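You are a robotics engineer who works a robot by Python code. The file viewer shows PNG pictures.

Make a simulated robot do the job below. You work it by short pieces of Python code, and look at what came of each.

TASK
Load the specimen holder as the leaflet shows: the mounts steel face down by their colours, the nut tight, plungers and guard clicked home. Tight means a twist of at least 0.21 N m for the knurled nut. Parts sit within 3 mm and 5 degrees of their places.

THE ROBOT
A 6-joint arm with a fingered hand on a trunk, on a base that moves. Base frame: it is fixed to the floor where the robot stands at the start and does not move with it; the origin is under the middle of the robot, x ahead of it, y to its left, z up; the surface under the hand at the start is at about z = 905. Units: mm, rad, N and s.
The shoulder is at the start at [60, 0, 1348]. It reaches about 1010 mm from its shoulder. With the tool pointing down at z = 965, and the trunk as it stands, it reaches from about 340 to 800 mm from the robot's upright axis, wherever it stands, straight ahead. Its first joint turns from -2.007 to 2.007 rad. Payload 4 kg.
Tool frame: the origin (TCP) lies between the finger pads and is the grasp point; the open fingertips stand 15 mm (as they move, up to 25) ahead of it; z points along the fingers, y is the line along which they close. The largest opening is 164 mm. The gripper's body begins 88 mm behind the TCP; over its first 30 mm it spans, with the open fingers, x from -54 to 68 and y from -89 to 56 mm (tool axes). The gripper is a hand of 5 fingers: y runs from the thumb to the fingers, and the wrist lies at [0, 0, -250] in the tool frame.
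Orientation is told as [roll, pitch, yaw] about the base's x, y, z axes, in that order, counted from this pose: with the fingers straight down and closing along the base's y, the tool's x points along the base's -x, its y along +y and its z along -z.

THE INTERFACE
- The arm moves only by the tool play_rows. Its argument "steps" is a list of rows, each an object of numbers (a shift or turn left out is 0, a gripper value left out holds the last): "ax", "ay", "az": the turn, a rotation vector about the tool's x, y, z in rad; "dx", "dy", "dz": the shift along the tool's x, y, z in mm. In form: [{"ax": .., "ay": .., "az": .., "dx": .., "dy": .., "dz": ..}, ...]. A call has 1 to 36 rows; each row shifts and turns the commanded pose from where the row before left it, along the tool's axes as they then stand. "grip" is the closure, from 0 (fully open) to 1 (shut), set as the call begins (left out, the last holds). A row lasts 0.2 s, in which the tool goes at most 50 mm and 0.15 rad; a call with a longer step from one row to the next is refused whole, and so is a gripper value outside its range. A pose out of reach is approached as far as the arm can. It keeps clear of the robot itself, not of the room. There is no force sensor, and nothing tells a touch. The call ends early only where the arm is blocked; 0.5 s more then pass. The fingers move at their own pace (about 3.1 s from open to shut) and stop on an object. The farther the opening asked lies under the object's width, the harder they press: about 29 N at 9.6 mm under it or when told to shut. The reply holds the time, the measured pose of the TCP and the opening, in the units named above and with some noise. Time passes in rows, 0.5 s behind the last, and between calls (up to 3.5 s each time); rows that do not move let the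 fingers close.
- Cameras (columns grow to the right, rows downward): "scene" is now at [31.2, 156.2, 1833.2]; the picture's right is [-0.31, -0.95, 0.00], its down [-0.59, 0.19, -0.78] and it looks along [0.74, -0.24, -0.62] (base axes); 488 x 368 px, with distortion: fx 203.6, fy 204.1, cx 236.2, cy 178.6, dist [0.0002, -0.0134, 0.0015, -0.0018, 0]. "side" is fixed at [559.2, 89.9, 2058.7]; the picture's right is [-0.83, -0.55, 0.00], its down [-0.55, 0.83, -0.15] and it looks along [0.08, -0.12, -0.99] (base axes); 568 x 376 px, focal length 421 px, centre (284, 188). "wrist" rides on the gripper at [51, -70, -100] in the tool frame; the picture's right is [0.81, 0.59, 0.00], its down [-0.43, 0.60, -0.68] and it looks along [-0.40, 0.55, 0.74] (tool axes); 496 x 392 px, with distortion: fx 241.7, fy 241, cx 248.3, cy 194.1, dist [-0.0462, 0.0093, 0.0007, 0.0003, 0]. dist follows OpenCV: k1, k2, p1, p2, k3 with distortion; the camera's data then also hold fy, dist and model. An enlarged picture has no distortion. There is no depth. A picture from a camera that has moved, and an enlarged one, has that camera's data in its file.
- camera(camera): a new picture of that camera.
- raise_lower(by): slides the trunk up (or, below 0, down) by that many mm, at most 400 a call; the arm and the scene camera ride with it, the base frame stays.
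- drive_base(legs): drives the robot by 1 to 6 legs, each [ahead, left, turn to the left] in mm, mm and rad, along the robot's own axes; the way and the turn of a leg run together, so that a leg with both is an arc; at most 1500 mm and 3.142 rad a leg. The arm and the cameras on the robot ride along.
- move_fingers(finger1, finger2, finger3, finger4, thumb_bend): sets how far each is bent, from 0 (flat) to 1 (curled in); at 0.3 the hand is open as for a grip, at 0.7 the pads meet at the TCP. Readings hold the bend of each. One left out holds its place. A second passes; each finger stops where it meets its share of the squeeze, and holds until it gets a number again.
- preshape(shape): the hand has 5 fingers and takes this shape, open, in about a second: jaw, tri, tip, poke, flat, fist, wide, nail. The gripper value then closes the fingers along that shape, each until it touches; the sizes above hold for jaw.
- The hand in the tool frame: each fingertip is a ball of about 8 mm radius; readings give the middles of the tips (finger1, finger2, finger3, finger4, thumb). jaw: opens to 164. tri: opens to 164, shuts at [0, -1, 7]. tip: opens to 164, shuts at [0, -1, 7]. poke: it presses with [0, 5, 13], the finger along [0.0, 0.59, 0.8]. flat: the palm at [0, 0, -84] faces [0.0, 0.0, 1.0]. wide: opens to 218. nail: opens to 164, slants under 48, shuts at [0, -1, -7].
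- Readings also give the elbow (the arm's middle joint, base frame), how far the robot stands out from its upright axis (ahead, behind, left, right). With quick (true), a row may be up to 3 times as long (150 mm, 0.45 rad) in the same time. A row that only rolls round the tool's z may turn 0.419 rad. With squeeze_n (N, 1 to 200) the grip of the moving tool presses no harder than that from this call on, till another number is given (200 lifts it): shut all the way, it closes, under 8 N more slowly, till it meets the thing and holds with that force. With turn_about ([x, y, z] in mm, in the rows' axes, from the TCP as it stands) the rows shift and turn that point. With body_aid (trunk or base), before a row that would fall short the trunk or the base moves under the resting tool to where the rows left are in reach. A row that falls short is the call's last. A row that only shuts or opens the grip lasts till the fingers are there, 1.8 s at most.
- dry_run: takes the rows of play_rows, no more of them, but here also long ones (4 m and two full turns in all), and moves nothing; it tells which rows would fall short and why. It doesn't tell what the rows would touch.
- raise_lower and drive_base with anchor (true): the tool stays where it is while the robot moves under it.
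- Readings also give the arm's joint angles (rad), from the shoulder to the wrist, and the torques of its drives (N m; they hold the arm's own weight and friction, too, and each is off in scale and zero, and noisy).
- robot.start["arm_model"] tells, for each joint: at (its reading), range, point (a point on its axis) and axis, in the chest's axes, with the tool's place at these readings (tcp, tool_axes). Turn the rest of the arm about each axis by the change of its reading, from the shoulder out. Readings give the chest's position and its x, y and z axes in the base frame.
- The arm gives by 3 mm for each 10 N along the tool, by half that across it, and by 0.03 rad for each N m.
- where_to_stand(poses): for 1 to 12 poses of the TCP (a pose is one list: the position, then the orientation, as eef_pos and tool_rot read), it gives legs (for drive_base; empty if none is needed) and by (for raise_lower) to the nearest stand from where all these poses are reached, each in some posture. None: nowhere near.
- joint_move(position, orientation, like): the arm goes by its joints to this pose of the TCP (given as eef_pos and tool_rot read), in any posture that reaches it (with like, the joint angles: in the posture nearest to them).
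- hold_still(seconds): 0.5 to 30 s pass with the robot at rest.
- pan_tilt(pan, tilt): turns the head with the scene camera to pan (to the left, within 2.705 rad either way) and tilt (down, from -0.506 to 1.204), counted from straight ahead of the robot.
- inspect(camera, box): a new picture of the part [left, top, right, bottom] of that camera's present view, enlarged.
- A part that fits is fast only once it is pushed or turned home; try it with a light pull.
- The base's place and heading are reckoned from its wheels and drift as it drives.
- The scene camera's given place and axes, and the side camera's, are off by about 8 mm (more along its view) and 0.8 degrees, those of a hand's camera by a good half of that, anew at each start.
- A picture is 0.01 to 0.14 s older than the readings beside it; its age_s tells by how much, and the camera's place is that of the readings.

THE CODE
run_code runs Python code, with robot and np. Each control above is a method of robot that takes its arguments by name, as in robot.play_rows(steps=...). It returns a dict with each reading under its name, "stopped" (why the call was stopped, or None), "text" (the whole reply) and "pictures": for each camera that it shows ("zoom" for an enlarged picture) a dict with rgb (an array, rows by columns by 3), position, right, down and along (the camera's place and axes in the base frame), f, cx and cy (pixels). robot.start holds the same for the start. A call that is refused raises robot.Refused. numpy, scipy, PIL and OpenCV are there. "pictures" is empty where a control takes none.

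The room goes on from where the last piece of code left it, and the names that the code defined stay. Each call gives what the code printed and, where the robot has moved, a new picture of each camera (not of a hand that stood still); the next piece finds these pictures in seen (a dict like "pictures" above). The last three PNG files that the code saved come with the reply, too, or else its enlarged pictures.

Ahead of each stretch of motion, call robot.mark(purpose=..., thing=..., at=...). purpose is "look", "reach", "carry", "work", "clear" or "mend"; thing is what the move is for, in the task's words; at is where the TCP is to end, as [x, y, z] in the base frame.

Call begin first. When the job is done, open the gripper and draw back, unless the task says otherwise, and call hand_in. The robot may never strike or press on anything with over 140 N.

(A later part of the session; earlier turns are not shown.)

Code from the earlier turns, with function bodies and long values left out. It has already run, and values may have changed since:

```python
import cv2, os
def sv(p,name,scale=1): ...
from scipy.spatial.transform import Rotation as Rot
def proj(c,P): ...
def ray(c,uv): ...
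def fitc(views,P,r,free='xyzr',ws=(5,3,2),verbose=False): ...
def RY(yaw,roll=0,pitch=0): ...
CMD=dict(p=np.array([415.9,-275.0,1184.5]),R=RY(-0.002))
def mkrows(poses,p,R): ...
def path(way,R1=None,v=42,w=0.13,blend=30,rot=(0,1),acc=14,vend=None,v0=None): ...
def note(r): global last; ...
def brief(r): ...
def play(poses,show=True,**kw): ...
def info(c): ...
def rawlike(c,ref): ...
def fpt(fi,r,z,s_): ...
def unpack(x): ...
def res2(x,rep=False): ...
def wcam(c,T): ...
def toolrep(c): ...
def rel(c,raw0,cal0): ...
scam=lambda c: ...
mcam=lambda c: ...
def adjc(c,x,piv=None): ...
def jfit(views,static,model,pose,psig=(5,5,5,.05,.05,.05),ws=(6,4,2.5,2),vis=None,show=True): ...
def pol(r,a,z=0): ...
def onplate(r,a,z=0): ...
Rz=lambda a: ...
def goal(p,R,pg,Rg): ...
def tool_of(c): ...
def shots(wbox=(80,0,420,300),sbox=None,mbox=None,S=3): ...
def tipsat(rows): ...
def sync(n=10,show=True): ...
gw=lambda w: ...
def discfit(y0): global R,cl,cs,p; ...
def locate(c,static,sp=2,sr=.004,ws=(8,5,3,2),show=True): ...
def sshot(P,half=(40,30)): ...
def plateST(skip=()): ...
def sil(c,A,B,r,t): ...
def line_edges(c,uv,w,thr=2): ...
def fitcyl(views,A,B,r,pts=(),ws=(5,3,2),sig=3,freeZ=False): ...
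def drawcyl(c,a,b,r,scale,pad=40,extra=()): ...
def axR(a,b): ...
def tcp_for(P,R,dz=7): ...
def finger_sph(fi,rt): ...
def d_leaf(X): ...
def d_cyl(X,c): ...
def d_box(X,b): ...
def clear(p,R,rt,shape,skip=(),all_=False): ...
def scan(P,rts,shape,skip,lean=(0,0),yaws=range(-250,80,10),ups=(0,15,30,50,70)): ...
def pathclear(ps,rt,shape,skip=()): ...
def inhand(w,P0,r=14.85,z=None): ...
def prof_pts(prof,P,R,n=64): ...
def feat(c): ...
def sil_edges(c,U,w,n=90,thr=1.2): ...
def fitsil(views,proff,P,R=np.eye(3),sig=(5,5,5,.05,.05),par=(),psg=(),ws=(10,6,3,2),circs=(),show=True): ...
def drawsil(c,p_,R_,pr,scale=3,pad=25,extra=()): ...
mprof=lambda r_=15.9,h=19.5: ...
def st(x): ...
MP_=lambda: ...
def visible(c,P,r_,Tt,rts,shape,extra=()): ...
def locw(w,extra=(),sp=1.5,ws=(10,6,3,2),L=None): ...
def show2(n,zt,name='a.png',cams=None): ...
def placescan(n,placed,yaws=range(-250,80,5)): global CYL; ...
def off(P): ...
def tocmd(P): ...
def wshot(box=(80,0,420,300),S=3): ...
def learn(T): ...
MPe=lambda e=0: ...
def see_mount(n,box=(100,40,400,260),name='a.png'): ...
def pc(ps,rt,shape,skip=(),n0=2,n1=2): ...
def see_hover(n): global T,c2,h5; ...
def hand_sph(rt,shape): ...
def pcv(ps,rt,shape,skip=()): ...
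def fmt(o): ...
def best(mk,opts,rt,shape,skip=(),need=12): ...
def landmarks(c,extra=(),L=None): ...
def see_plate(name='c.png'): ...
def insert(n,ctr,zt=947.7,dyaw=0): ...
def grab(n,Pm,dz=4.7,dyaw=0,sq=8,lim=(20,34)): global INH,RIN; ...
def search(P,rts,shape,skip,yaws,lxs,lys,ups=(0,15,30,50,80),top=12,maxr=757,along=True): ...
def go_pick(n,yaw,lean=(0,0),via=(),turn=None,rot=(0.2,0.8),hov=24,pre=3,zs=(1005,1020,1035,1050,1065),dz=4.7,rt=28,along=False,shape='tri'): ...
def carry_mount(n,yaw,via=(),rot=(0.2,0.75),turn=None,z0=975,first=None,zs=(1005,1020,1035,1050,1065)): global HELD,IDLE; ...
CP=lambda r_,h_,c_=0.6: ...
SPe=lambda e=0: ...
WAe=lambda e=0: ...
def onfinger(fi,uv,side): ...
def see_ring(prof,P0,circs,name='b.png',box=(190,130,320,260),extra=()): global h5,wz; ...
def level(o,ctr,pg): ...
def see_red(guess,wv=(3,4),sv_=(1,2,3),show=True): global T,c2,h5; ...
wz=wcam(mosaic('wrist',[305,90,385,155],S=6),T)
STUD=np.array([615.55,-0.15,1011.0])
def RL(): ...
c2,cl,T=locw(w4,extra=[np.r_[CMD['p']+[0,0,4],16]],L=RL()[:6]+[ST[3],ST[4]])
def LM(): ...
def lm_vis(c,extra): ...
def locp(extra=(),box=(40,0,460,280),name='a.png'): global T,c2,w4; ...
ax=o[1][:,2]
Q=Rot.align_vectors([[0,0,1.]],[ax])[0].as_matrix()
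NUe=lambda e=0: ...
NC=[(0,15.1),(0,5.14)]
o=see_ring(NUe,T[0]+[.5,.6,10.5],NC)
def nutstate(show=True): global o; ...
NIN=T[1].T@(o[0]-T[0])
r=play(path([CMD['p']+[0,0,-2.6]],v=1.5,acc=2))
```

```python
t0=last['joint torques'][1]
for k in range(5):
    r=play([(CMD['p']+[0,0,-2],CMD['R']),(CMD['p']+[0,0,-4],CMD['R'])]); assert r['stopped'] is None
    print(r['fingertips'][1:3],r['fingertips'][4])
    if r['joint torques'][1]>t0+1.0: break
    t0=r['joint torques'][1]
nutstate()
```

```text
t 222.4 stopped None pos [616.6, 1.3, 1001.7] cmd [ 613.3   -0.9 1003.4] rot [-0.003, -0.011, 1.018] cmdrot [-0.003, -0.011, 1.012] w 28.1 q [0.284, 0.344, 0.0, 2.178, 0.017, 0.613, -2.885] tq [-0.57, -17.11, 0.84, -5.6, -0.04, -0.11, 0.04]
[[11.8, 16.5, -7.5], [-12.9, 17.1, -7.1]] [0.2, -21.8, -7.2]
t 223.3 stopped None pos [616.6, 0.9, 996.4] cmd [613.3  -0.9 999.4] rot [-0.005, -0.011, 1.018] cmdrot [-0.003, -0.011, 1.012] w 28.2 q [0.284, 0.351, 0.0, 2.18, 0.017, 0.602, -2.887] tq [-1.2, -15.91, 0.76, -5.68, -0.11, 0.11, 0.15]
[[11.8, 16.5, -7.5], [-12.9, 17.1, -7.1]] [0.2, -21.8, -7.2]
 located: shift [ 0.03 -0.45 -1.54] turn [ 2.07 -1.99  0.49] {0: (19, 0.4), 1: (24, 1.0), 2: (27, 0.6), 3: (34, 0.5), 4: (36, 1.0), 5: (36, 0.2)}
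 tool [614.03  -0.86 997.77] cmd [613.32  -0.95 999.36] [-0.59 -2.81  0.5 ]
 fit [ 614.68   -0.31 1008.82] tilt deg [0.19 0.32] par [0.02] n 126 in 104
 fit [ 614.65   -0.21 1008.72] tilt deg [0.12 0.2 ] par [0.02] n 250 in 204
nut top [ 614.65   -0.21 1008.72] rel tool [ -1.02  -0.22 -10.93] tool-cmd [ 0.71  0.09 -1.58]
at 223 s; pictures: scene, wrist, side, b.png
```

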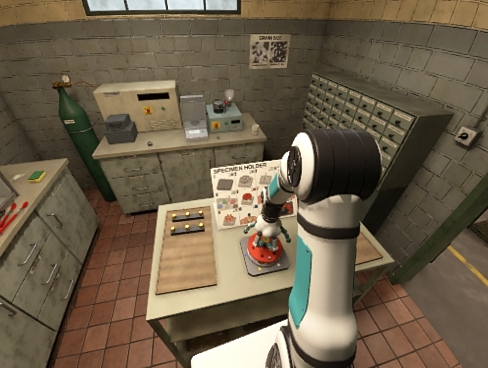

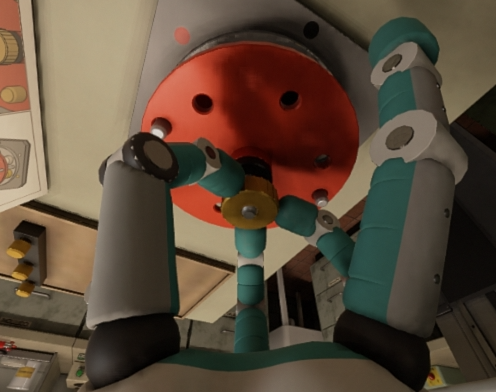

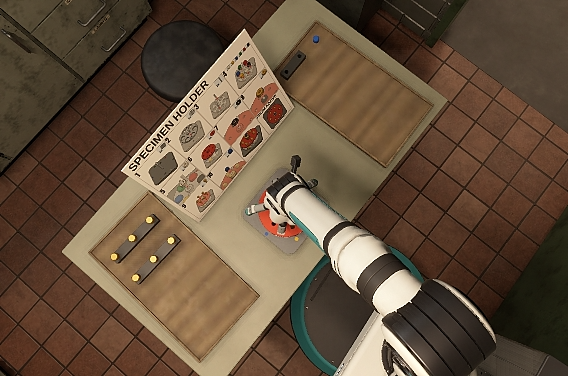

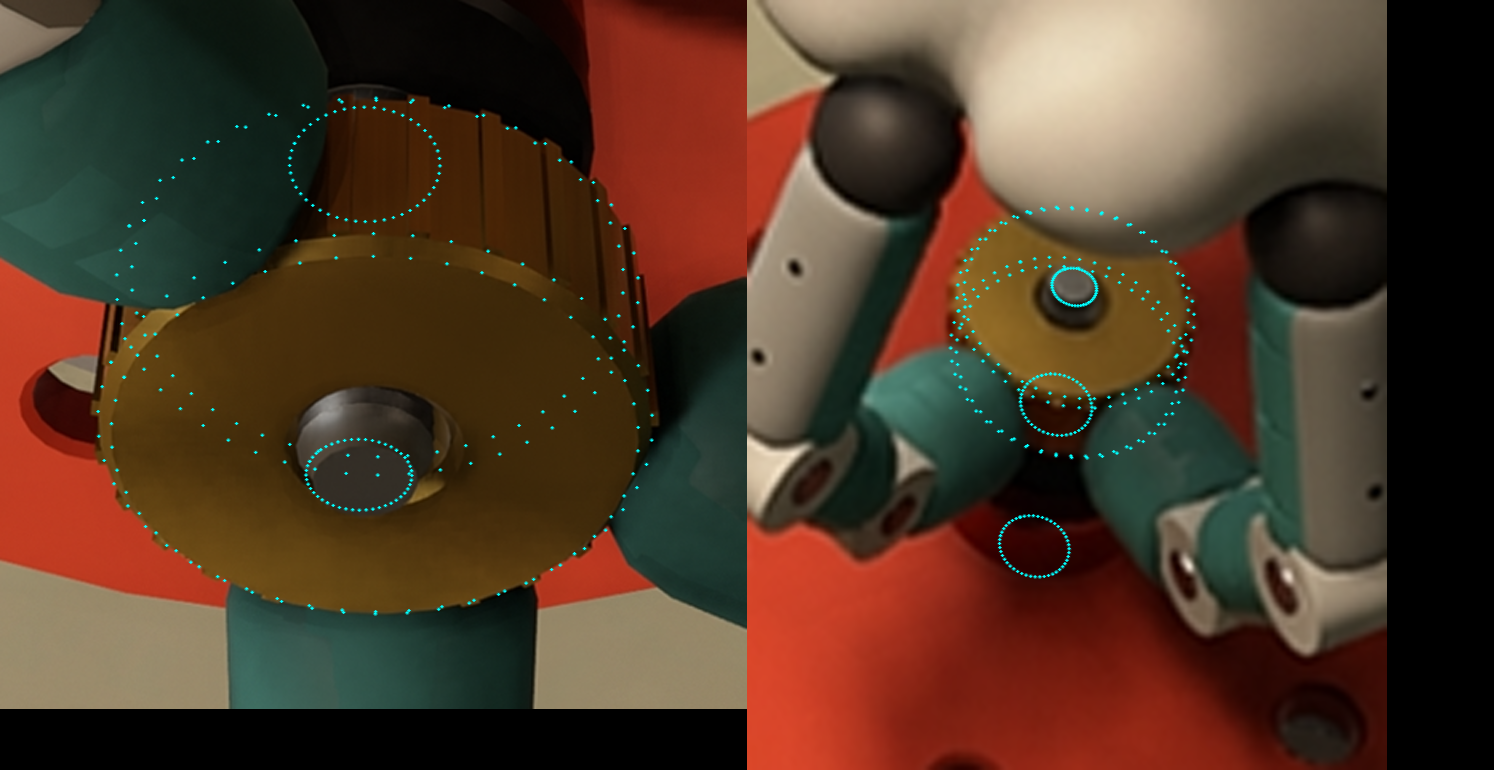

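```python
for k in range(3):
    dx=0.5 if k==0 else 0
    r=play([(CMD['p']+[dx,0,-2],CMD['R']),(CMD['p']+[dx,0,-4],CMD['R'])]); assert r['stopped'] is None
    print(r['fingertips'][1:3],r['fingertips'][4])
    nutstate()
    if o[0][2]-CMD['p'][2]>11.2: break
```

```text
t 223.9 stopped None pos [617.3, 0.9, 993.6] cmd [613.8  -0.9 995.4] rot [-0.003, -0.011, 1.018] cmdrot [-0.003, -0.011, 1.012] w 28.1 q [0.284, 0.363, 0.0, 2.175, 0.017, 0.595, -2.885] tq [-0.94, -17.51, 0.8, -5.81, 0.0, -0.23, 0.03]
[[11.8, 16.5, -7.5], [-12.9, 17.1, -7.1]] [0.2, -21.8, -7.2]
 located: shift [ 0.71 -0.3  -1.67] turn [ 1.79 -1.9   0.26] {0: (21, 0.3), 1: (23, 1.0), 2: (27, 0.8), 3: (31, 0.5), 4: (36, 0.9), 5: (36, 0.2)}
 tool [615.23  -0.73 993.62] cmd [613.82  -0.95 995.36] [-0.67 -2.52  0.27]
 fit [ 615.89   -0.24 1004.72] tilt deg [0.21 0.49] par [0.03] n 127 in 107
 fit [ 615.79    0.05 1004.42] tilt deg [0.1  0.23] par [0.04] n 229 in 188
nut top [ 615.79    0.05 1004.42] rel tool [ -1.1   -0.1  -10.79] tool-cmd [ 1.41  0.22 -1.74]
t 224.6 stopped None pos [616.8, 0.7, 990.7] cmd [613.8  -0.9 991.4] rot [-0.003, -0.011, 1.018] cmdrot [-0.003, -0.011, 1.012] w 28.6 q [0.284, 0.37, 0.0, 2.176, 0.017, 0.588, -2.887] tq [-1.6, -16.17, 0.72, -5.79, 0.15, -0.31, 0.09]
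[[11.8, 16.5, -7.5], [-13.4, 18.3, -8.4]] [0.2, -21.8, -7.2]
 located: shift [ 0.31 -0.53 -1.03] turn [ 2.27 -1.85  0.25] {0: (21, 0.3), 1: (29, 0.9), 2: (25, 0.8), 3: (32, 0.5), 4: (36, 0.9), 5: (36, 0.2)}
 tool [614.82  -0.91 990.3 ] cmd [613.82  -0.95 991.36] [-0.37 -2.91  0.25]
 fit [ 615.33   -0.54 1001.68] tilt deg [-0.32 -0.07] par [0.02] n 127 in 100
 fit [ 615.27   -0.37 1001.5 ] tilt deg [-0.04 -0.18] par [0.04] n 242 in 187
nut top [ 615.27   -0.37 1001.5 ] rel tool [ -0.86  -0.13 -11.19] tool-cmd [ 1.    0.04 -1.05]
t 225.1 stopped None pos [616.6, 0.6, 988.2] cmd [613.8  -0.9 987.4] rot [-0.005, -0.012, 1.018] cmdrot [-0.003, -0.011, 1.012] w 29.4 q [0.284, 0.375, 0.0, 2.176, 0.019, 0.581, -2.887] tq [-1.48, -12.85, 0.85, -4.38, 0.14, -0.27, 0.03]
[[12.5, 17.4, -8.9], [-12.9, 16.8, -8.1]] [0.0, -21.3, -9.3]
 located: shift [ 0.43 -0.33  1.89] turn [ 2.14 -2.31  0.5 ] {0: (22, 0.3), 1: (26, 0.8), 2: (27, 1.1), 3: (30, 0.5), 4: (36, 1.1), 5: (36, 0.2)}
 tool [614.97  -0.73 989.2 ] cmd [613.82  -0.95 987.36] [-0.82 -3.04  0.51]
 fit [ 615.37   -0.48 1001.61] tilt deg [-0.17 -0.09] par [0.02] n 125 in 102
 fit [ 615.33   -0.37 1001.51] tilt deg [-0.01 -0.15] par [0.04] n 229 in 185
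nut top [ 615.33   -0.37 1001.51] rel tool [ -0.67  -0.17 -12.3 ] tool-cmd [1.15 0.22 1.84]
at 225 s; pictures: scene, wrist, side, b.png
```

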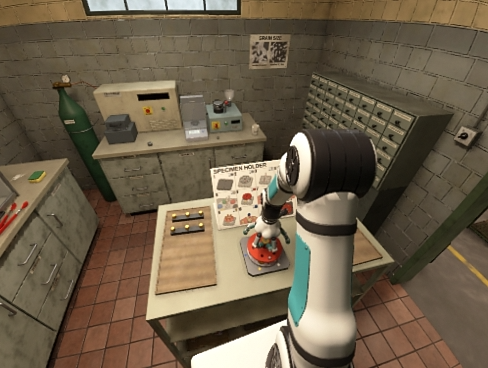

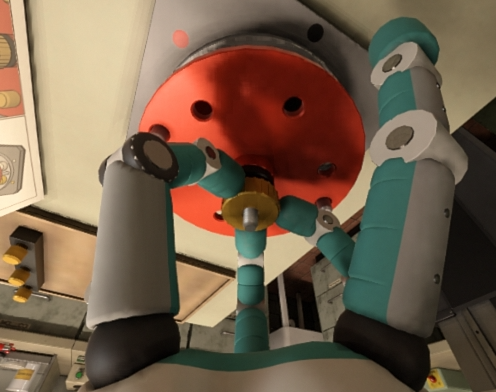

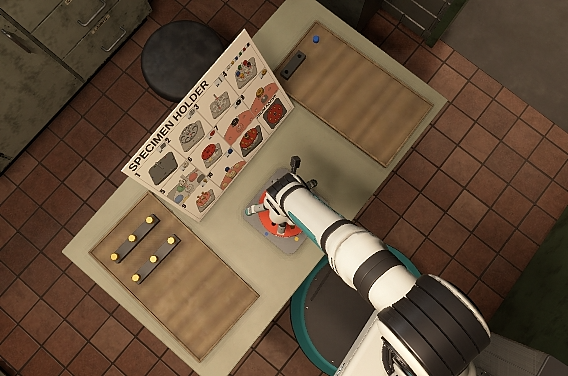

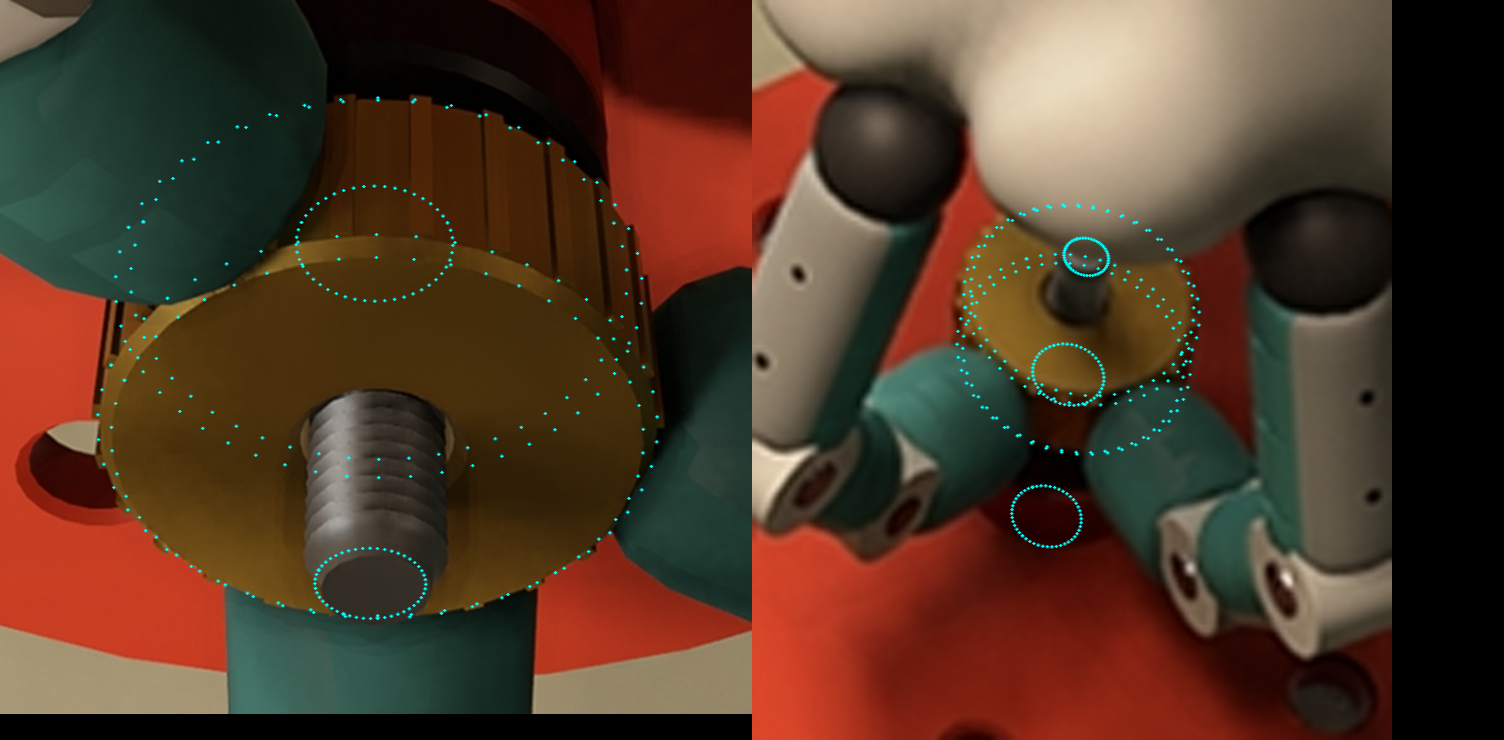

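```python
def roll(total,wmax=0.40,ramp=(0.14,0.28)):
    """pure roll rows; total>0 is clockwise seen from above"""
    s=np.sign(total); A=abs(total); ra=list(ramp)
    n=max(0,int(np.ceil((A-2*sum(ra))/wmax))); st=np.array(ra+[wmax]*n+ra[::-1]); st*=A/st.sum()
    return [dict(az=float(s*x)) for x in st]
def playrows(rows,show=True,**kw):
    r=robot.play_rows(steps=rows,**kw)
    for q in rows:
        CMD['p']=CMD['p']+CMD['R']@np.array([q.get('dx',0),q.get('dy',0),q.get('dz',0)],float)
        CMD['R']=CMD['R']@Rot.from_rotvec([q.get('ax',0),q.get('ay',0),q.get('az',0)]).as_matrix()
    note(r)
    if show: brief(r)
    return r
AXC=np.array([614.65,-0.55])
first=mkrows([(np.r_[AXC,CMD['p'][2]+0.6],RY(np.radians(53)))],CMD['p'],CMD['R'])
rows=first+roll(np.radians(53+268),ramp=(0.24,))
print(robot.dry_run(steps=rows)['text'][:150],len(rows))
r=playrows(rows); print(r['fingertips'])
NIN=np.array([-.3,0,-12.0]); nutstate()
```

```text
every row is in reach
fingertips at the last pose, as now bent (base frame): [[650.0, -87.0, 981.0], [601.0, -12.0, 995.0], [600.0, 14.0, 994.0], [643 16
t 228.7 stopped None pos [616.7, -0.4, 987.1] cmd [614.6  -0.6 988. ] rot [-0.001, 0.001, 1.611] cmdrot [0.0, 0.0, 1.606] w 28.7 q [0.278, 0.38, 0.0, 2.168, -0.002, 0.593, 2.826] tq [-1.47, -16.1, 0.77, -5.14, 0.1, -0.31, 0.05]
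[[89.0, -28.8, 5.0], [12.4, 17.2, -8.5], [-13.0, 17.8, -8.4], [-89.5, -27.8, 4.7], [0.0, -21.3, -9.3]]
 located: shift [ 1.04 -0.1   0.45] turn [ 1.64 -0.44  2.67] {0: (24, 1.3), 1: (15, 1.4), 2: (24, 0.9), 3: (23, 0.4), 4: (8, 1.7), 5: (11, 1.5)}
 tool [616.13  -0.35 988.3 ] cmd [614.65  -0.55 987.96] [-0.5  -1.62  2.67]
 fit [ 616.08    0.12 1000.5 ] tilt deg [-0.11  0.22] par [0.02] n 133 in 109
 fit [ 616.03    0.15 1000.45] tilt deg [-0.07  0.2 ] par [0.02] n 230 in 194
nut top [ 616.03    0.15 1000.45] rel tool [ -0.52   0.07 -12.14] tool-cmd [1.48 0.2  0.34]
at 229 s; pictures: scene, wrist, side, b.png
```

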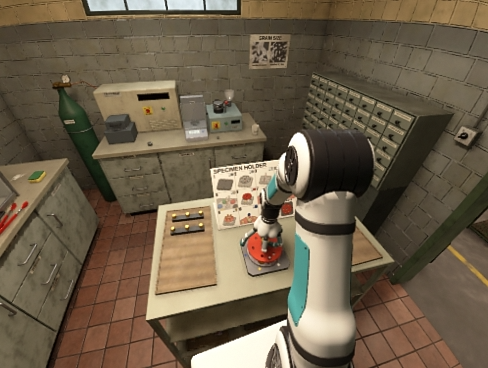

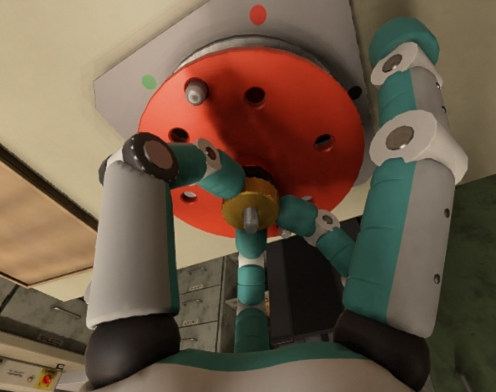

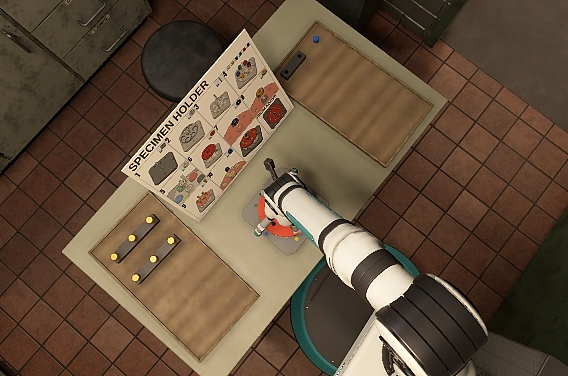

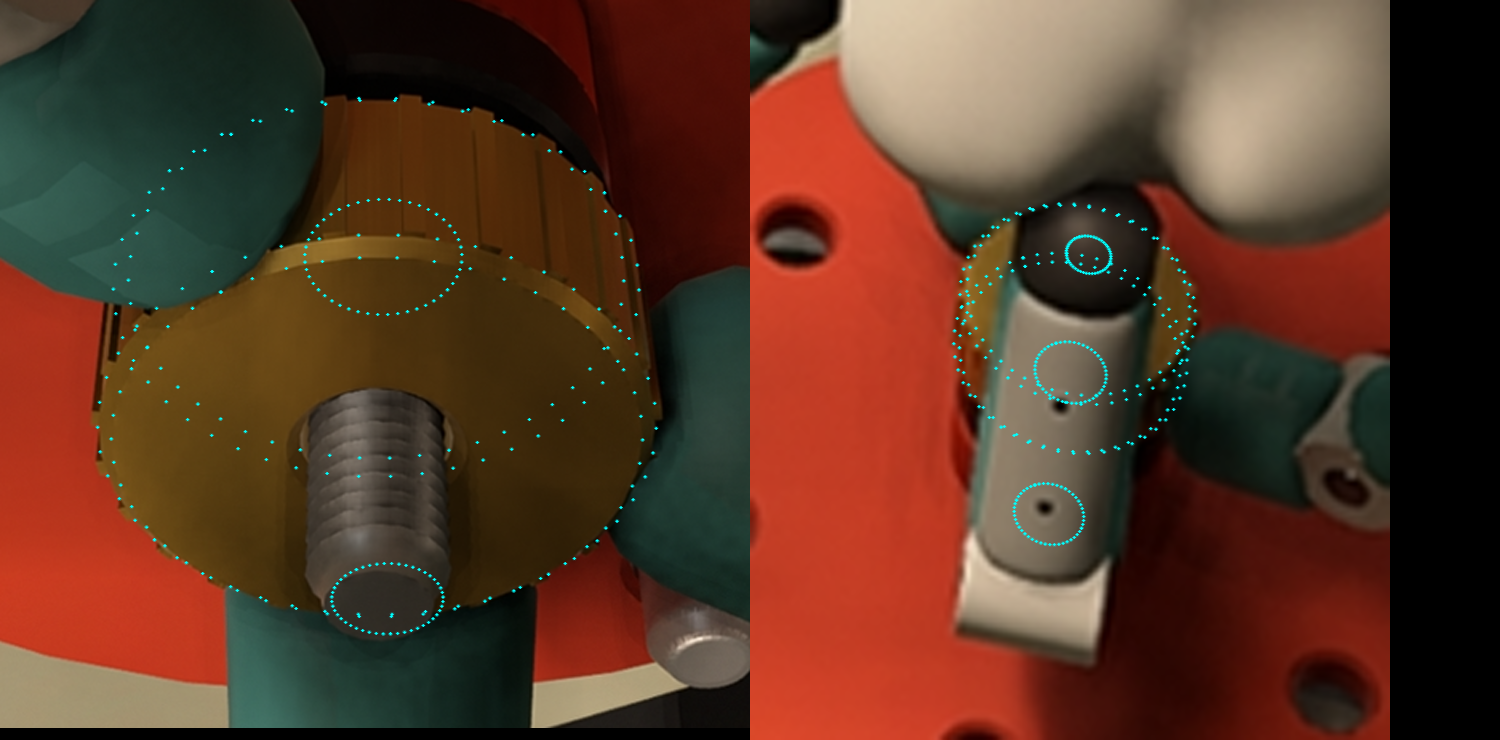

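```python
SW=np.radians(326)
def back(total=SW,w=42):
    r=playrows([dict()]+roll(-total),grip=gw(w)); assert r['stopped'] is None; return r
def fwd(total=SW,sq=10,dz=1.1):
    rows=roll(total); rows[0]['dz']=dz*0.6; rows[-1]['dz']=dz*0.4
    r=playrows([dict()]+rows,grip=1.0,squeeze_n=sq); print(r['fingertips']); assert r['stopped'] is None; return r
def studup():
    """how far the stud stands out of the nut, from the wrist picture alone"""
    x=fitc([wz],np.r_[o[0][:2],STUD[2]+0.2],2.9,free='xyr',ws=(14,8,4,2))
    ra=ray(wz,proj(wz,x[:3])); P0=wz['position']; t=((o[0]-P0)[:2]@ra[:2])/(ra[:2]@ra[:2]); print(' stud out of nut',round((P0+t*ra)[2]-o[0][2],2),'r',x[3].round(2))
studup()
r=back(); print(r['fingertips'])
r=fwd()
NIN=np.array([-.3,0,-13.8]); nutstate(); studup()
```

```text
stud out of nut 11.21 r 2.96
t 233.5 stopped None pos [617.5, -0.5, 985.5] cmd [614.6  -0.6 988. ] rot [0.002, 0.005, 1.02] cmdrot [0.0, 0.0, 1.012] w 41.7 q [0.276, 0.386, 0.0, 2.168, -0.007, 0.59, -2.859] tq [-0.37, -16.33, 0.84, -5.75, -0.12, -0.17, 0.16]
[[112.0, -36.4, -11.4], [17.4, 23.6, -7.7], [-16.9, 23.9, -7.3], [-113.4, -36.3, -10.2], [0.8, -28.7, -6.8]]
t 238.5 stopped None pos [617.2, 1.1, 984.3] cmd [614.6  -0.6 986.9] rot [-0.004, 0.004, 1.608] cmdrot [0.0, 0.0, 1.606] w 27.4 q [0.278, 0.384, 0.0, 2.173, -0.002, 0.579, 2.831] tq [-0.49, -18.65, 0.87, -6.46, -0.25, -0.3, 0.08]
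[[90.7, -29.2, 4.9], [13.6, 18.2, -7.3], [-12.8, 16.8, -6.4], [-89.1, -29.0, 5.2], [0.0, -21.9, -7.9]]
 located: shift [ 0.1  -0.11 -1.02] turn [-0.51 -1.81 -1.85] {0: (23, 1.1), 1: (33, 0.6), 2: (26, 0.6), 3: (23, 0.5), 4: (27, 0.2), 5: (36, 0.2)}
 tool [615.56  -0.21 985.51] cmd [614.65  -0.55 986.86] [-1.79  0.57 -1.85]
 fit [615.88  -0.74 999.94] tilt deg [-0.11 -0.  ] par [0.01] n 118 in 97
 fit [615.6   -0.55 999.61] tilt deg [ 0.08 -0.1 ] par [0.04] n 216 in 184
nut top [615.6   -0.55 999.61] rel tool [  0.35  -0.05 -14.1 ] tool-cmd [ 0.91  0.34 -1.35]
 stud out of nut 12.34 r 2.99
at 238 s; pictures: scene, wrist, side, b.png
```

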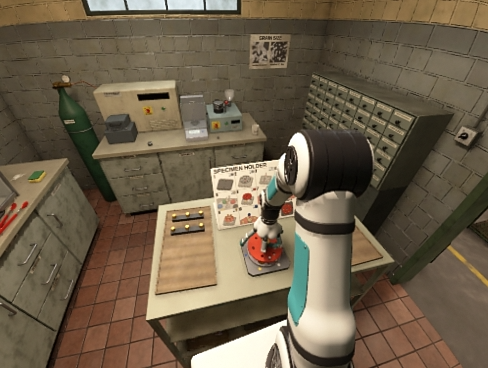

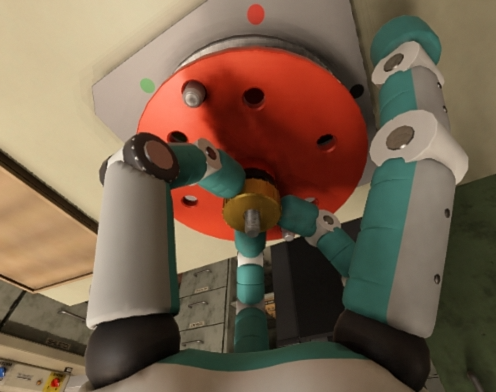

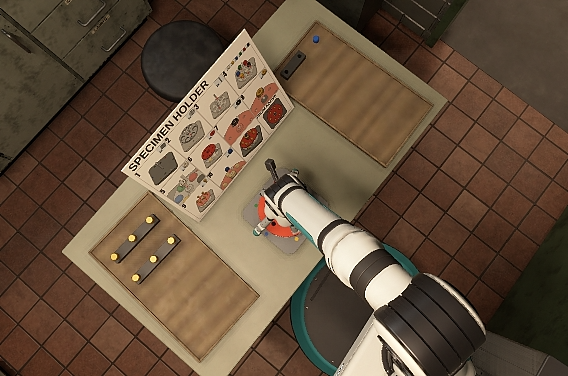

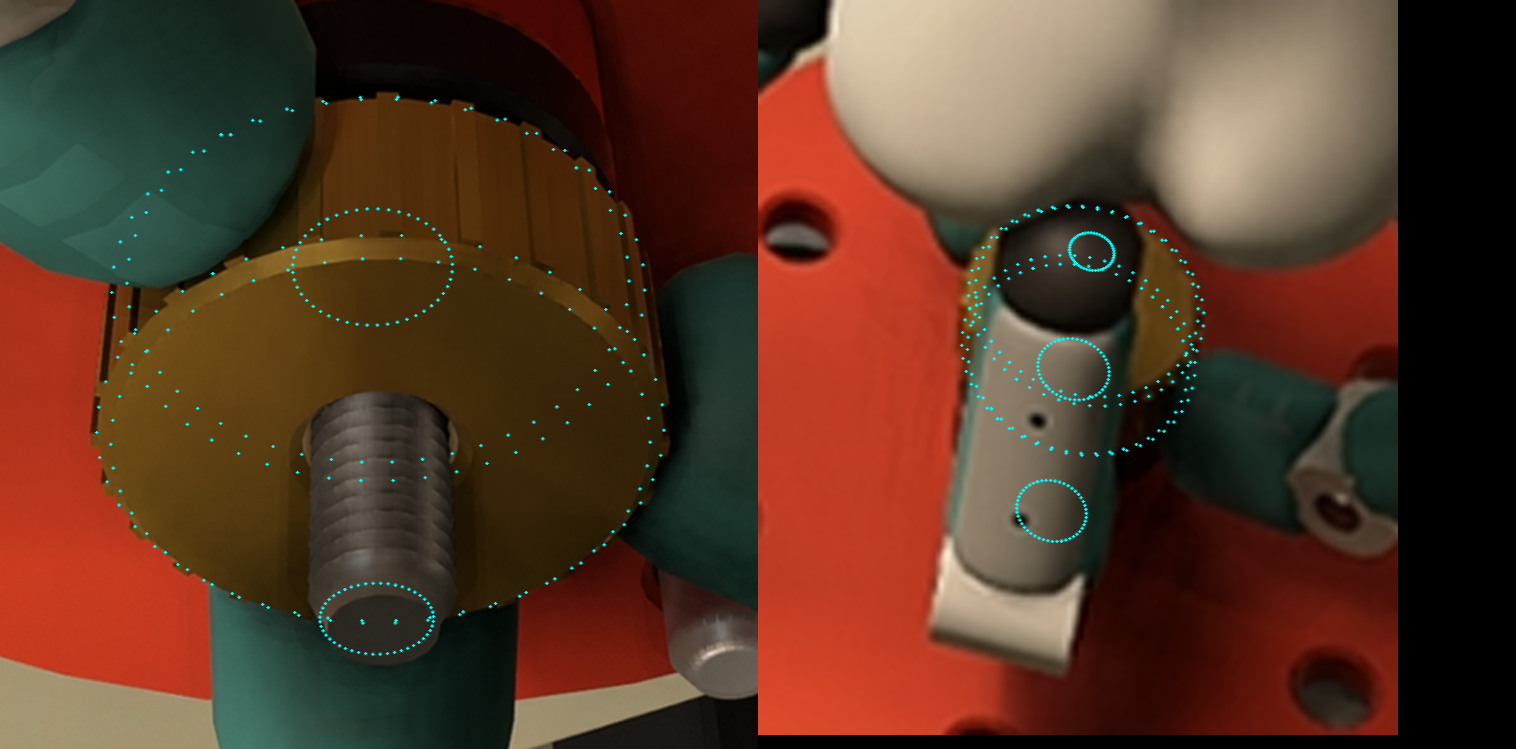

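```python
r=back()
r=fwd(sq=12)
NIN=np.array([0,0,-14.1]); nutstate(); studup()
```

```text
t 243.6 stopped None pos [617.6, 0.8, 984.2] cmd [614.6  -0.6 986.9] rot [0.002, 0.005, 1.016] cmdrot [0.0, 0.0, 1.012] w 41.8 q [0.274, 0.389, 0.0, 2.166, -0.009, 0.588, -2.855] tq [-1.01, -16.36, 0.77, -5.73, -0.11, -0.08, 0.13]
t 248.0 stopped None pos [616.9, 0.4, 983.9] cmd [614.6  -0.6 985.8] rot [0.002, 0.001, 1.609] cmdrot [0.0, 0.0, 1.606] w 27.1 q [0.278, 0.389, 0.0, 2.169, -0.002, 0.583, 2.829] tq [-1.58, -18.3, 0.8, -6.84, 0.04, -0.53, 0.14]
[[89.0, -29.6, 4.4], [12.0, 17.5, -6.5], [-12.4, 17.3, -7.2], [-99.1, -33.1, -0.1], [0.1, -20.8, -8.3]]
 located: shift [ 0.67 -0.02 -2.11] turn [ 3.5  -0.02  8.96] {0: (24, 1.0), 1: (34, 0.6), 2: (28, 0.5), 3: (17, 0.5), 4: (27, 1.2), 5: (36, 0.4)}
 tool [615.38  -0.61 983.68] cmd [614.65  -0.55 985.76] [-0.15 -3.5   8.96]
 fit [615.55  -0.52 998.36] tilt deg [-0.09  0.  ] par [0.] n 122 in 103
 fit [615.41  -0.43 998.2 ] tilt deg [-0.   -0.08] par [0.02] n 223 in 192
nut top [615.41  -0.43 998.2 ] rel tool [ -0.23  -0.05 -14.52] tool-cmd [ 0.73 -0.06 -2.08]
 stud out of nut 13.46 r 2.97
at 248 s; pictures: scene, wrist, side, b.png
```

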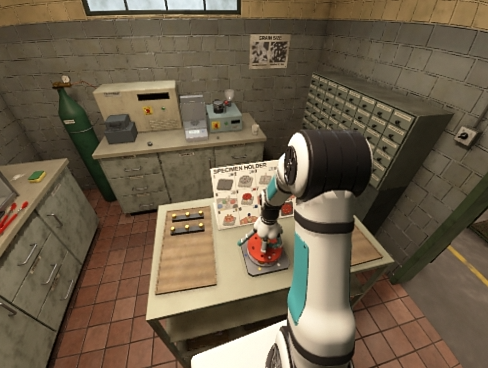

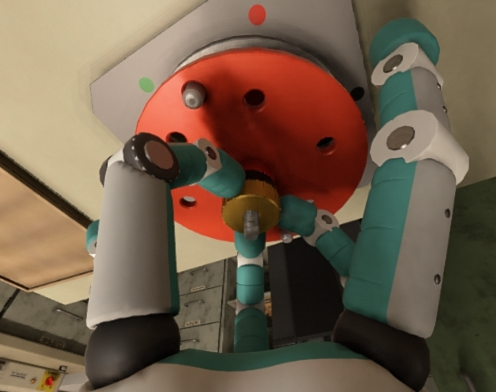

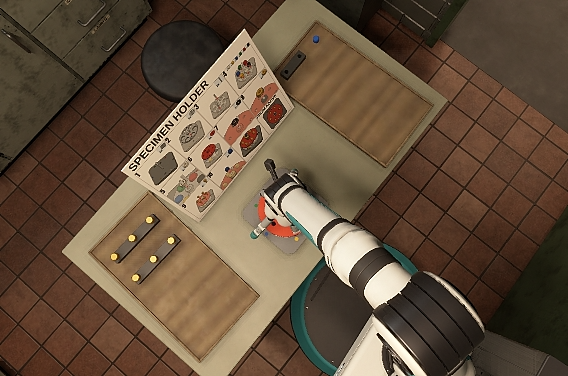

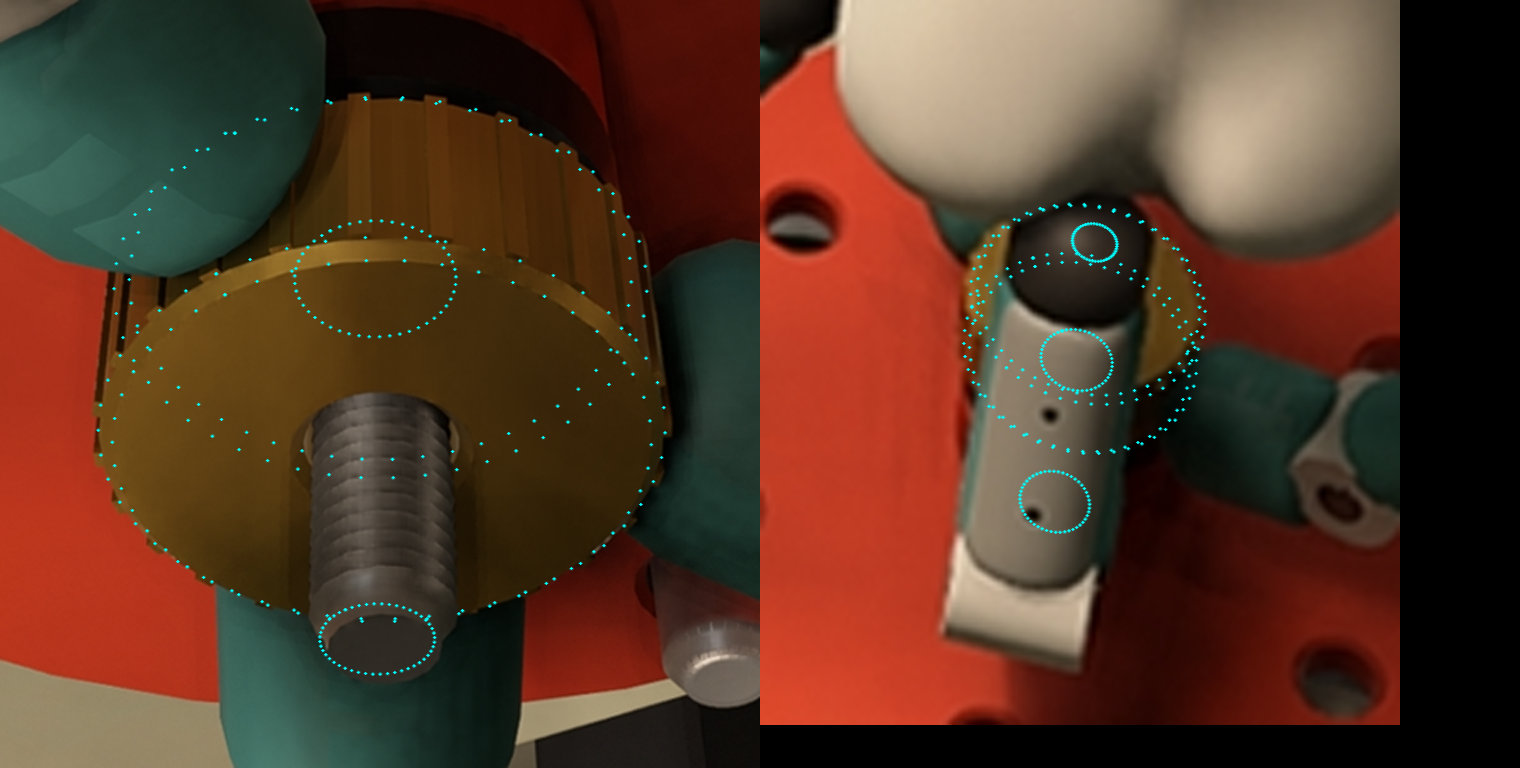

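```python
r=back(); PSI=58.
def tighten(deg,sq=None,dz=0.3,w=0.3):
    global PSI
    rows=roll(np.radians(deg),wmax=w,ramp=(0.12,)); rows[0]['dz']=dz
    kw=dict(grip=1.0,squeeze_n=sq) if sq else {}
    r=playrows(([dict()] if sq else [])+rows,**kw); PSI-=deg; q=r['joint angles']
    print('  psi',PSI,'lag mrad',round(1000*((-np.radians(PSI)-q[0]-1.570)-q[6])),'tq7',r['joint torques'][6],r['fingertips'][1:3],r['fingertips'][4]); assert r['stopped'] is None
    return r
r=tighten(110,sq=20)
nutstate(); studup()
```

```text
t 252.9 stopped None pos [617.3, 0.6, 984.4] cmd [614.6  -0.6 985.8] rot [-0.001, 0.004, 1.018] cmdrot [0.0, 0.0, 1.012] w 41.5 q [0.276, 0.387, 0.0, 2.169, -0.007, 0.583, -2.857] tq [-0.43, -17.01, 0.81, -5.36, -0.05, -0.18, 0.17]
t 255.7 stopped None pos [616.9, 0.7, 983.5] cmd [614.6  -0.6 985.5] rot [-0.005, -0.001, -0.907] cmdrot [0.0, 0.0, -0.908] w 26.7 q [0.276, 0.391, 0.0, 2.169, -0.005, 0.583, -0.934] tq [-1.53, -18.65, 0.71, -7.29, 0.11, -0.4, 0.16]
  psi -52.0 lag mrad -4 tq7 0.16 [[12.9, 16.9, -8.6], [-12.8, 17.6, -8.3]] [0.1, -20.8, -8.2]
 located: shift [ 0.01 -0.15 -2.41] turn [-0.29 -3.86 -1.19] {0: (14, 0.3), 1: (35, 0.4), 2: (36, 0.5), 3: (26, 0.3), 4: (36, 0.9), 5: (36, 0.3), 6: (36, 1.2)}
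 tool [615.59  -0.5  983.26] cmd [614.65  -0.55 985.46] [ 2.86 -2.6  -1.2 ]
 fit [615.21  -0.26 997.71] tilt deg [-0.12 -0.26] par [-0.] n 144 in 122
 fit [615.3   -0.25 997.63] tilt deg [-0.19 -0.27] par [0.] n 216 in 185
nut top [615.3   -0.25 997.63] rel tool [  0.33  -0.03 -14.36] tool-cmd [ 0.94  0.05 -2.19]
 stud out of nut 13.8 r 2.98
at 256 s; pictures: scene, wrist, side, b.png
```

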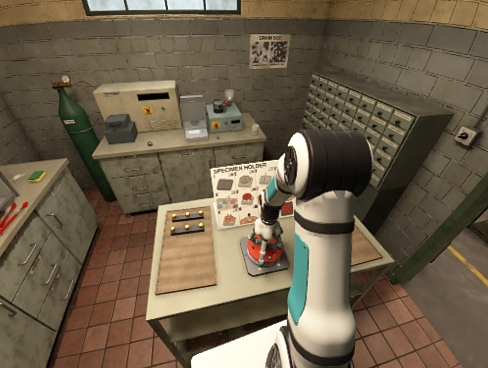

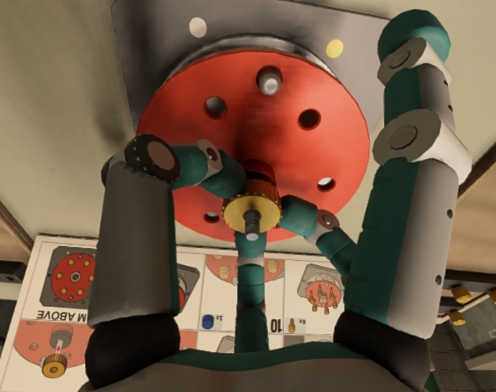

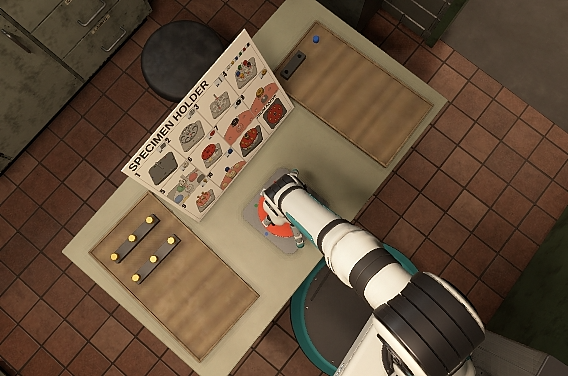

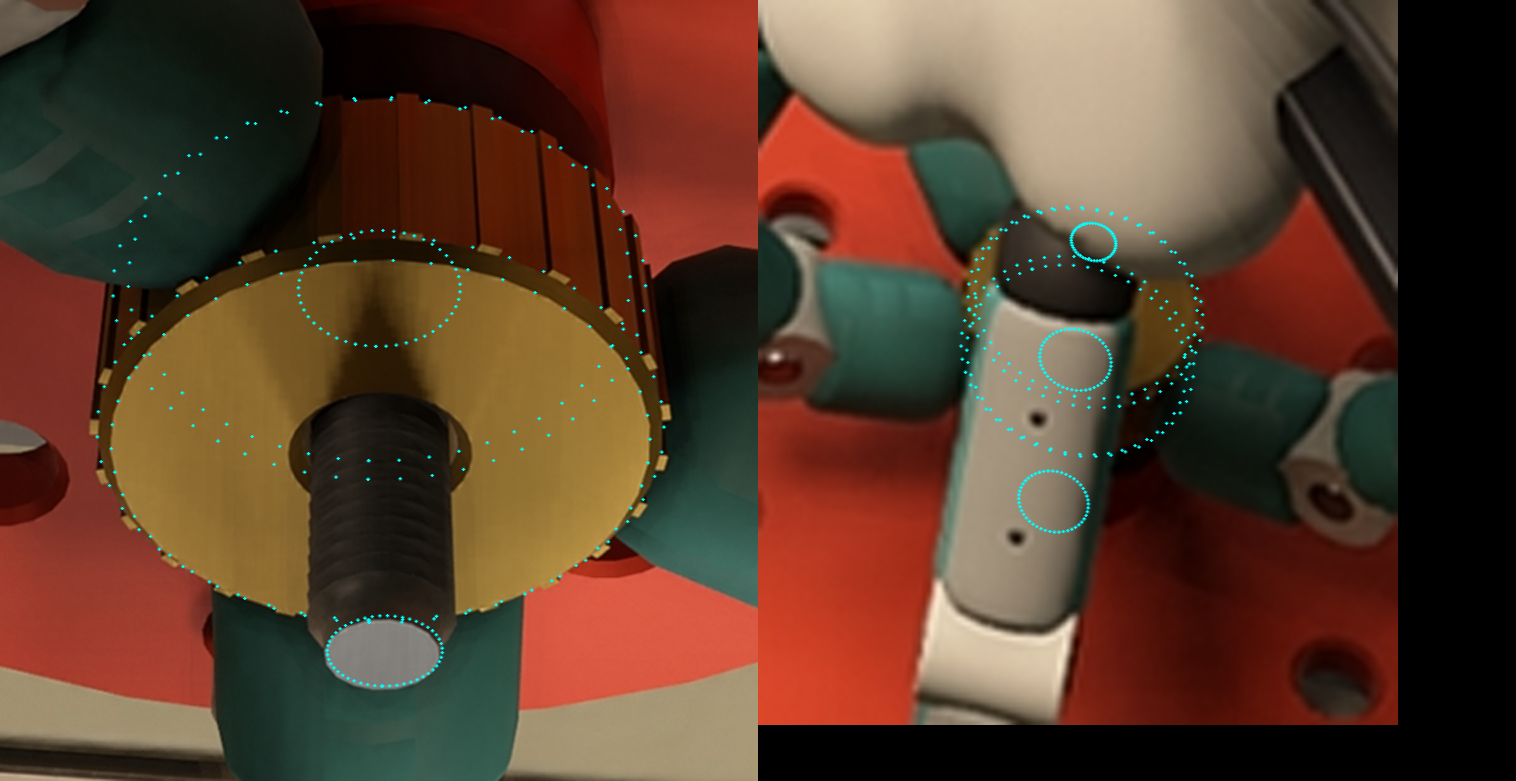

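```python
from scipy.ndimage import map_coordinates as mc_
STR=[]
def ribs():
    a0=np.arctan2(*(wz['position']-o[0])[1::-1]); A=a0+np.radians(np.linspace(-20,75,951)); Z=np.linspace(1.5,-14,156); R_=16.2
    X=np.stack([o[0][0]+R_*np.cos(A)[None]+0*Z[:,None],o[0][1]+R_*np.sin(A)[None]+0*Z[:,None],o[0][2]+Z[:,None]+0*A[None]],-1)
    U=proj(wz,X.reshape(-1,3)); im=np.stack([mc_(wz['rgb'][...,k].astype(float),[U[:,1],U[:,0]],order=1).reshape(X.shape[:2]) for k in range(3)],-1)
    im=np.clip(im*(150/np.percentile(im[...,0],80)),0,255).astype(np.uint8); cv2.putText(im,'psi %d'%PSI,(5,20),0,.6,(255,255,255),1); STR.append(im); sv(np.vstack(STR[-6:]),'c.png')
ribs()
r=tighten(70,dz=0.6)
nutstate(); studup(); ribs()
```

```text
t 257.3 stopped None pos [617.2, 1.6, 981.8] cmd [614.6  -0.6 984.9] rot [0.006, -0.005, -2.128] cmdrot [0.0, 0.0, -2.129] w 27.1 q [0.274, 0.389, 0.0, 2.173, -0.01, 0.574, 0.291] tq [-1.52, -17.5, 0.82, -6.29, 0.2, -0.21, 0.18]
  psi -122.0 lag mrad -6 tq7 0.18 [[11.3, 16.8, -7.5], [-12.8, 17.6, -8.3]] [0.1, -20.8, -8.2]
 located: shift [-0.48 -0.09 -2.44] turn [-3.26 -3.32  2.15] {0: (28, 0.2), 1: (25, 1.0), 2: (33, 0.7), 3: (23, 1.6), 4: (36, 0.3), 5: (36, 0.4)}
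 tool [615.23  -0.54 982.68] cmd [614.65  -0.55 984.86] [ 4.54 -1.01  2.14]
 fit [615.26  -0.38 997.34] tilt deg [-0.2 -0.3] par [0.02] n 122 in 104
 fit [615.22  -0.27 997.45] tilt deg [-0.16 -0.37] par [0.] n 195 in 156
nut top [615.22  -0.27 997.45] rel tool [  0.21  -0.09 -14.77] tool-cmd [ 0.58  0.01 -2.17]
 stud out of nut 14.06 r 2.95
at 257 s; pictures: scene, wrist, side, b.png, c.png
```

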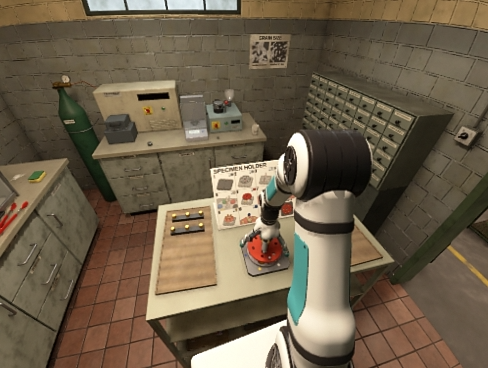

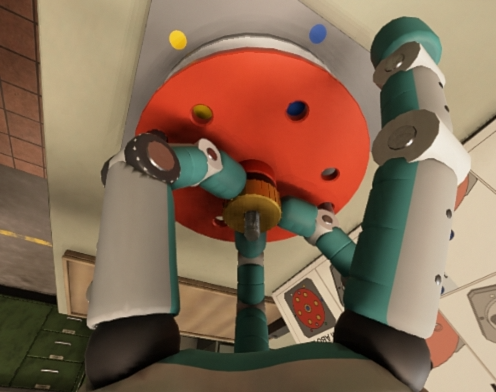

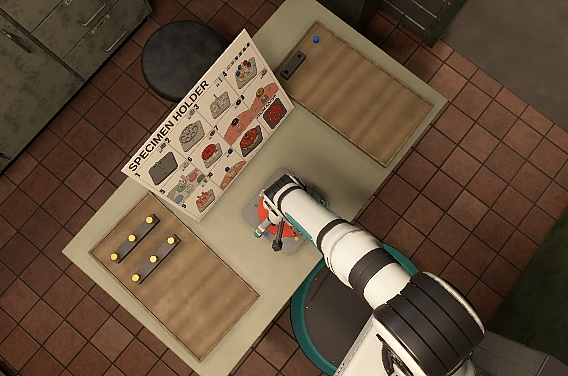

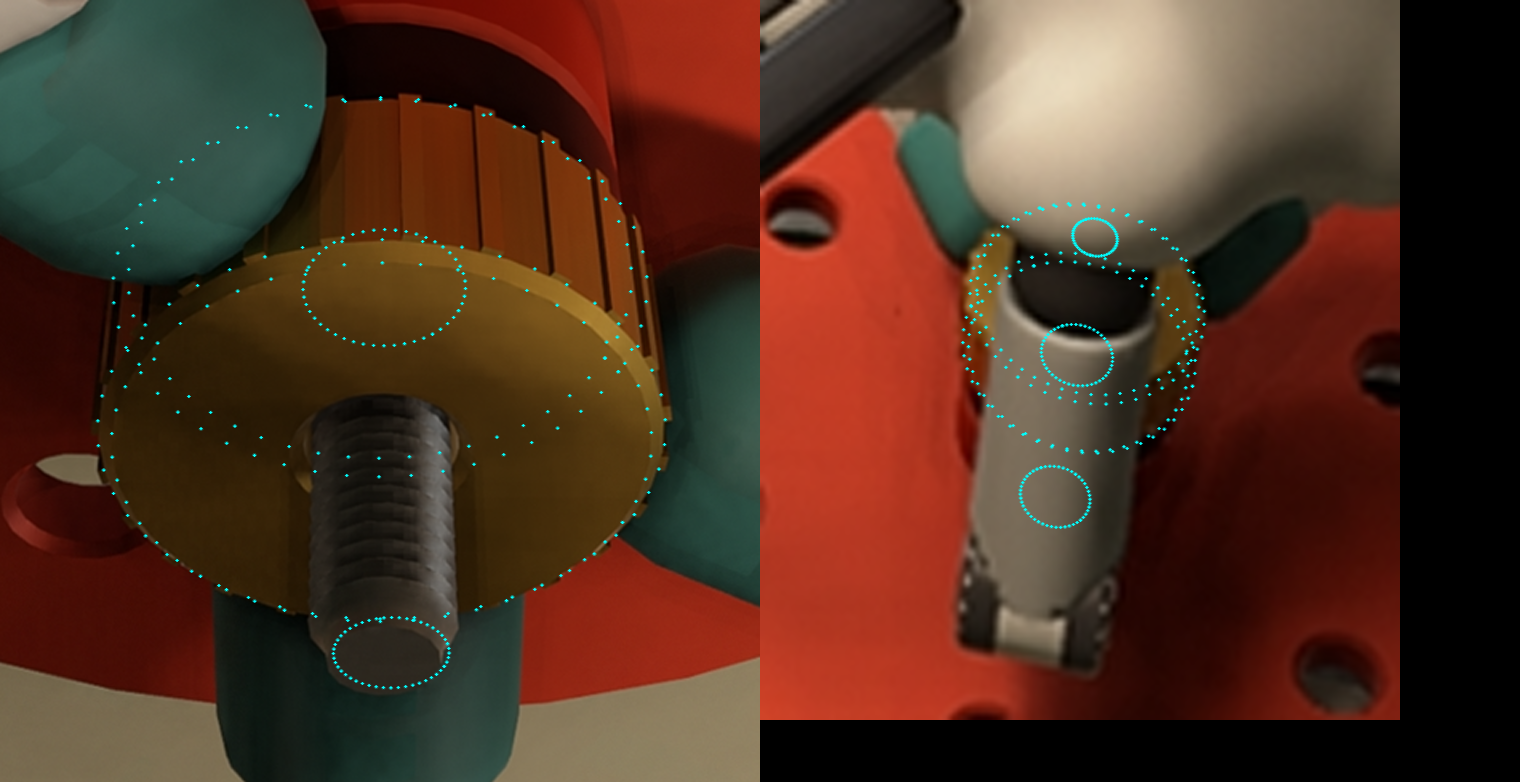

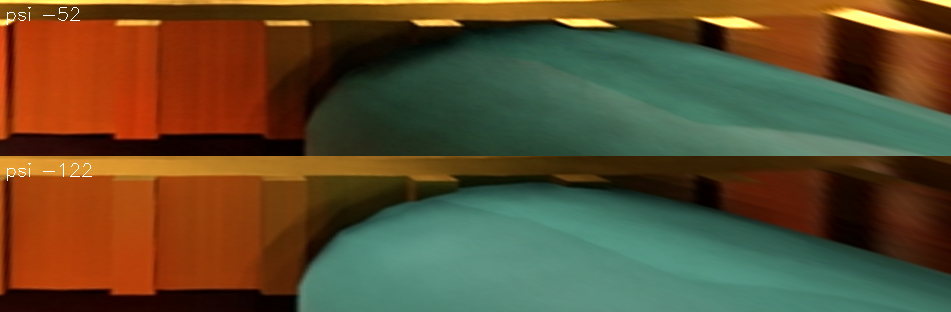

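```python
r=tighten(70,dz=0.5)
nutstate(); studup(); ribs()
```

```text
t 258.8 stopped None pos [617.4, 1.5, 981.5] cmd [614.6  -0.6 984.4] rot [0.001, -0.001, 2.931] cmdrot [0.0, 0.0, 2.932] w 26.9 q [0.278, 0.394, 0.0, 2.168, -0.002, 0.581, 1.506] tq [-0.58, -17.15, 0.77, -6.8, -0.22, -0.54, 0.13]
  psi -192.0 lag mrad -3 tq7 0.13 [[11.3, 16.8, -7.5], [-12.8, 17.6, -8.3]] [0.1, -20.8, -8.2]
 located: shift [ 0.11  0.26 -1.71] turn [-0.61  0.88  2.13] {0: (21, 0.7), 1: (27, 0.8), 2: (33, 0.3), 3: (36, 0.3), 4: (36, 0.1)}
 tool [615.34  -0.16 982.6 ] cmd [614.65  -0.55 984.36] [ 0.78 -0.73  2.13]
 fit [615.57  -0.05 997.46] tilt deg [-0.19  0.09] par [0.02] n 130 in 106
 fit [615.7    0.09 997.64] tilt deg [-0.27  0.  ] par [0.] n 201 in 161
nut top [615.7    0.09 997.64] rel tool [  0.29  -0.31 -15.04] tool-cmd [ 0.69  0.39 -1.76]
 stud out of nut 14.28 r 2.97
at 259 s; pictures: scene, wrist, side, b.png, c.png
```

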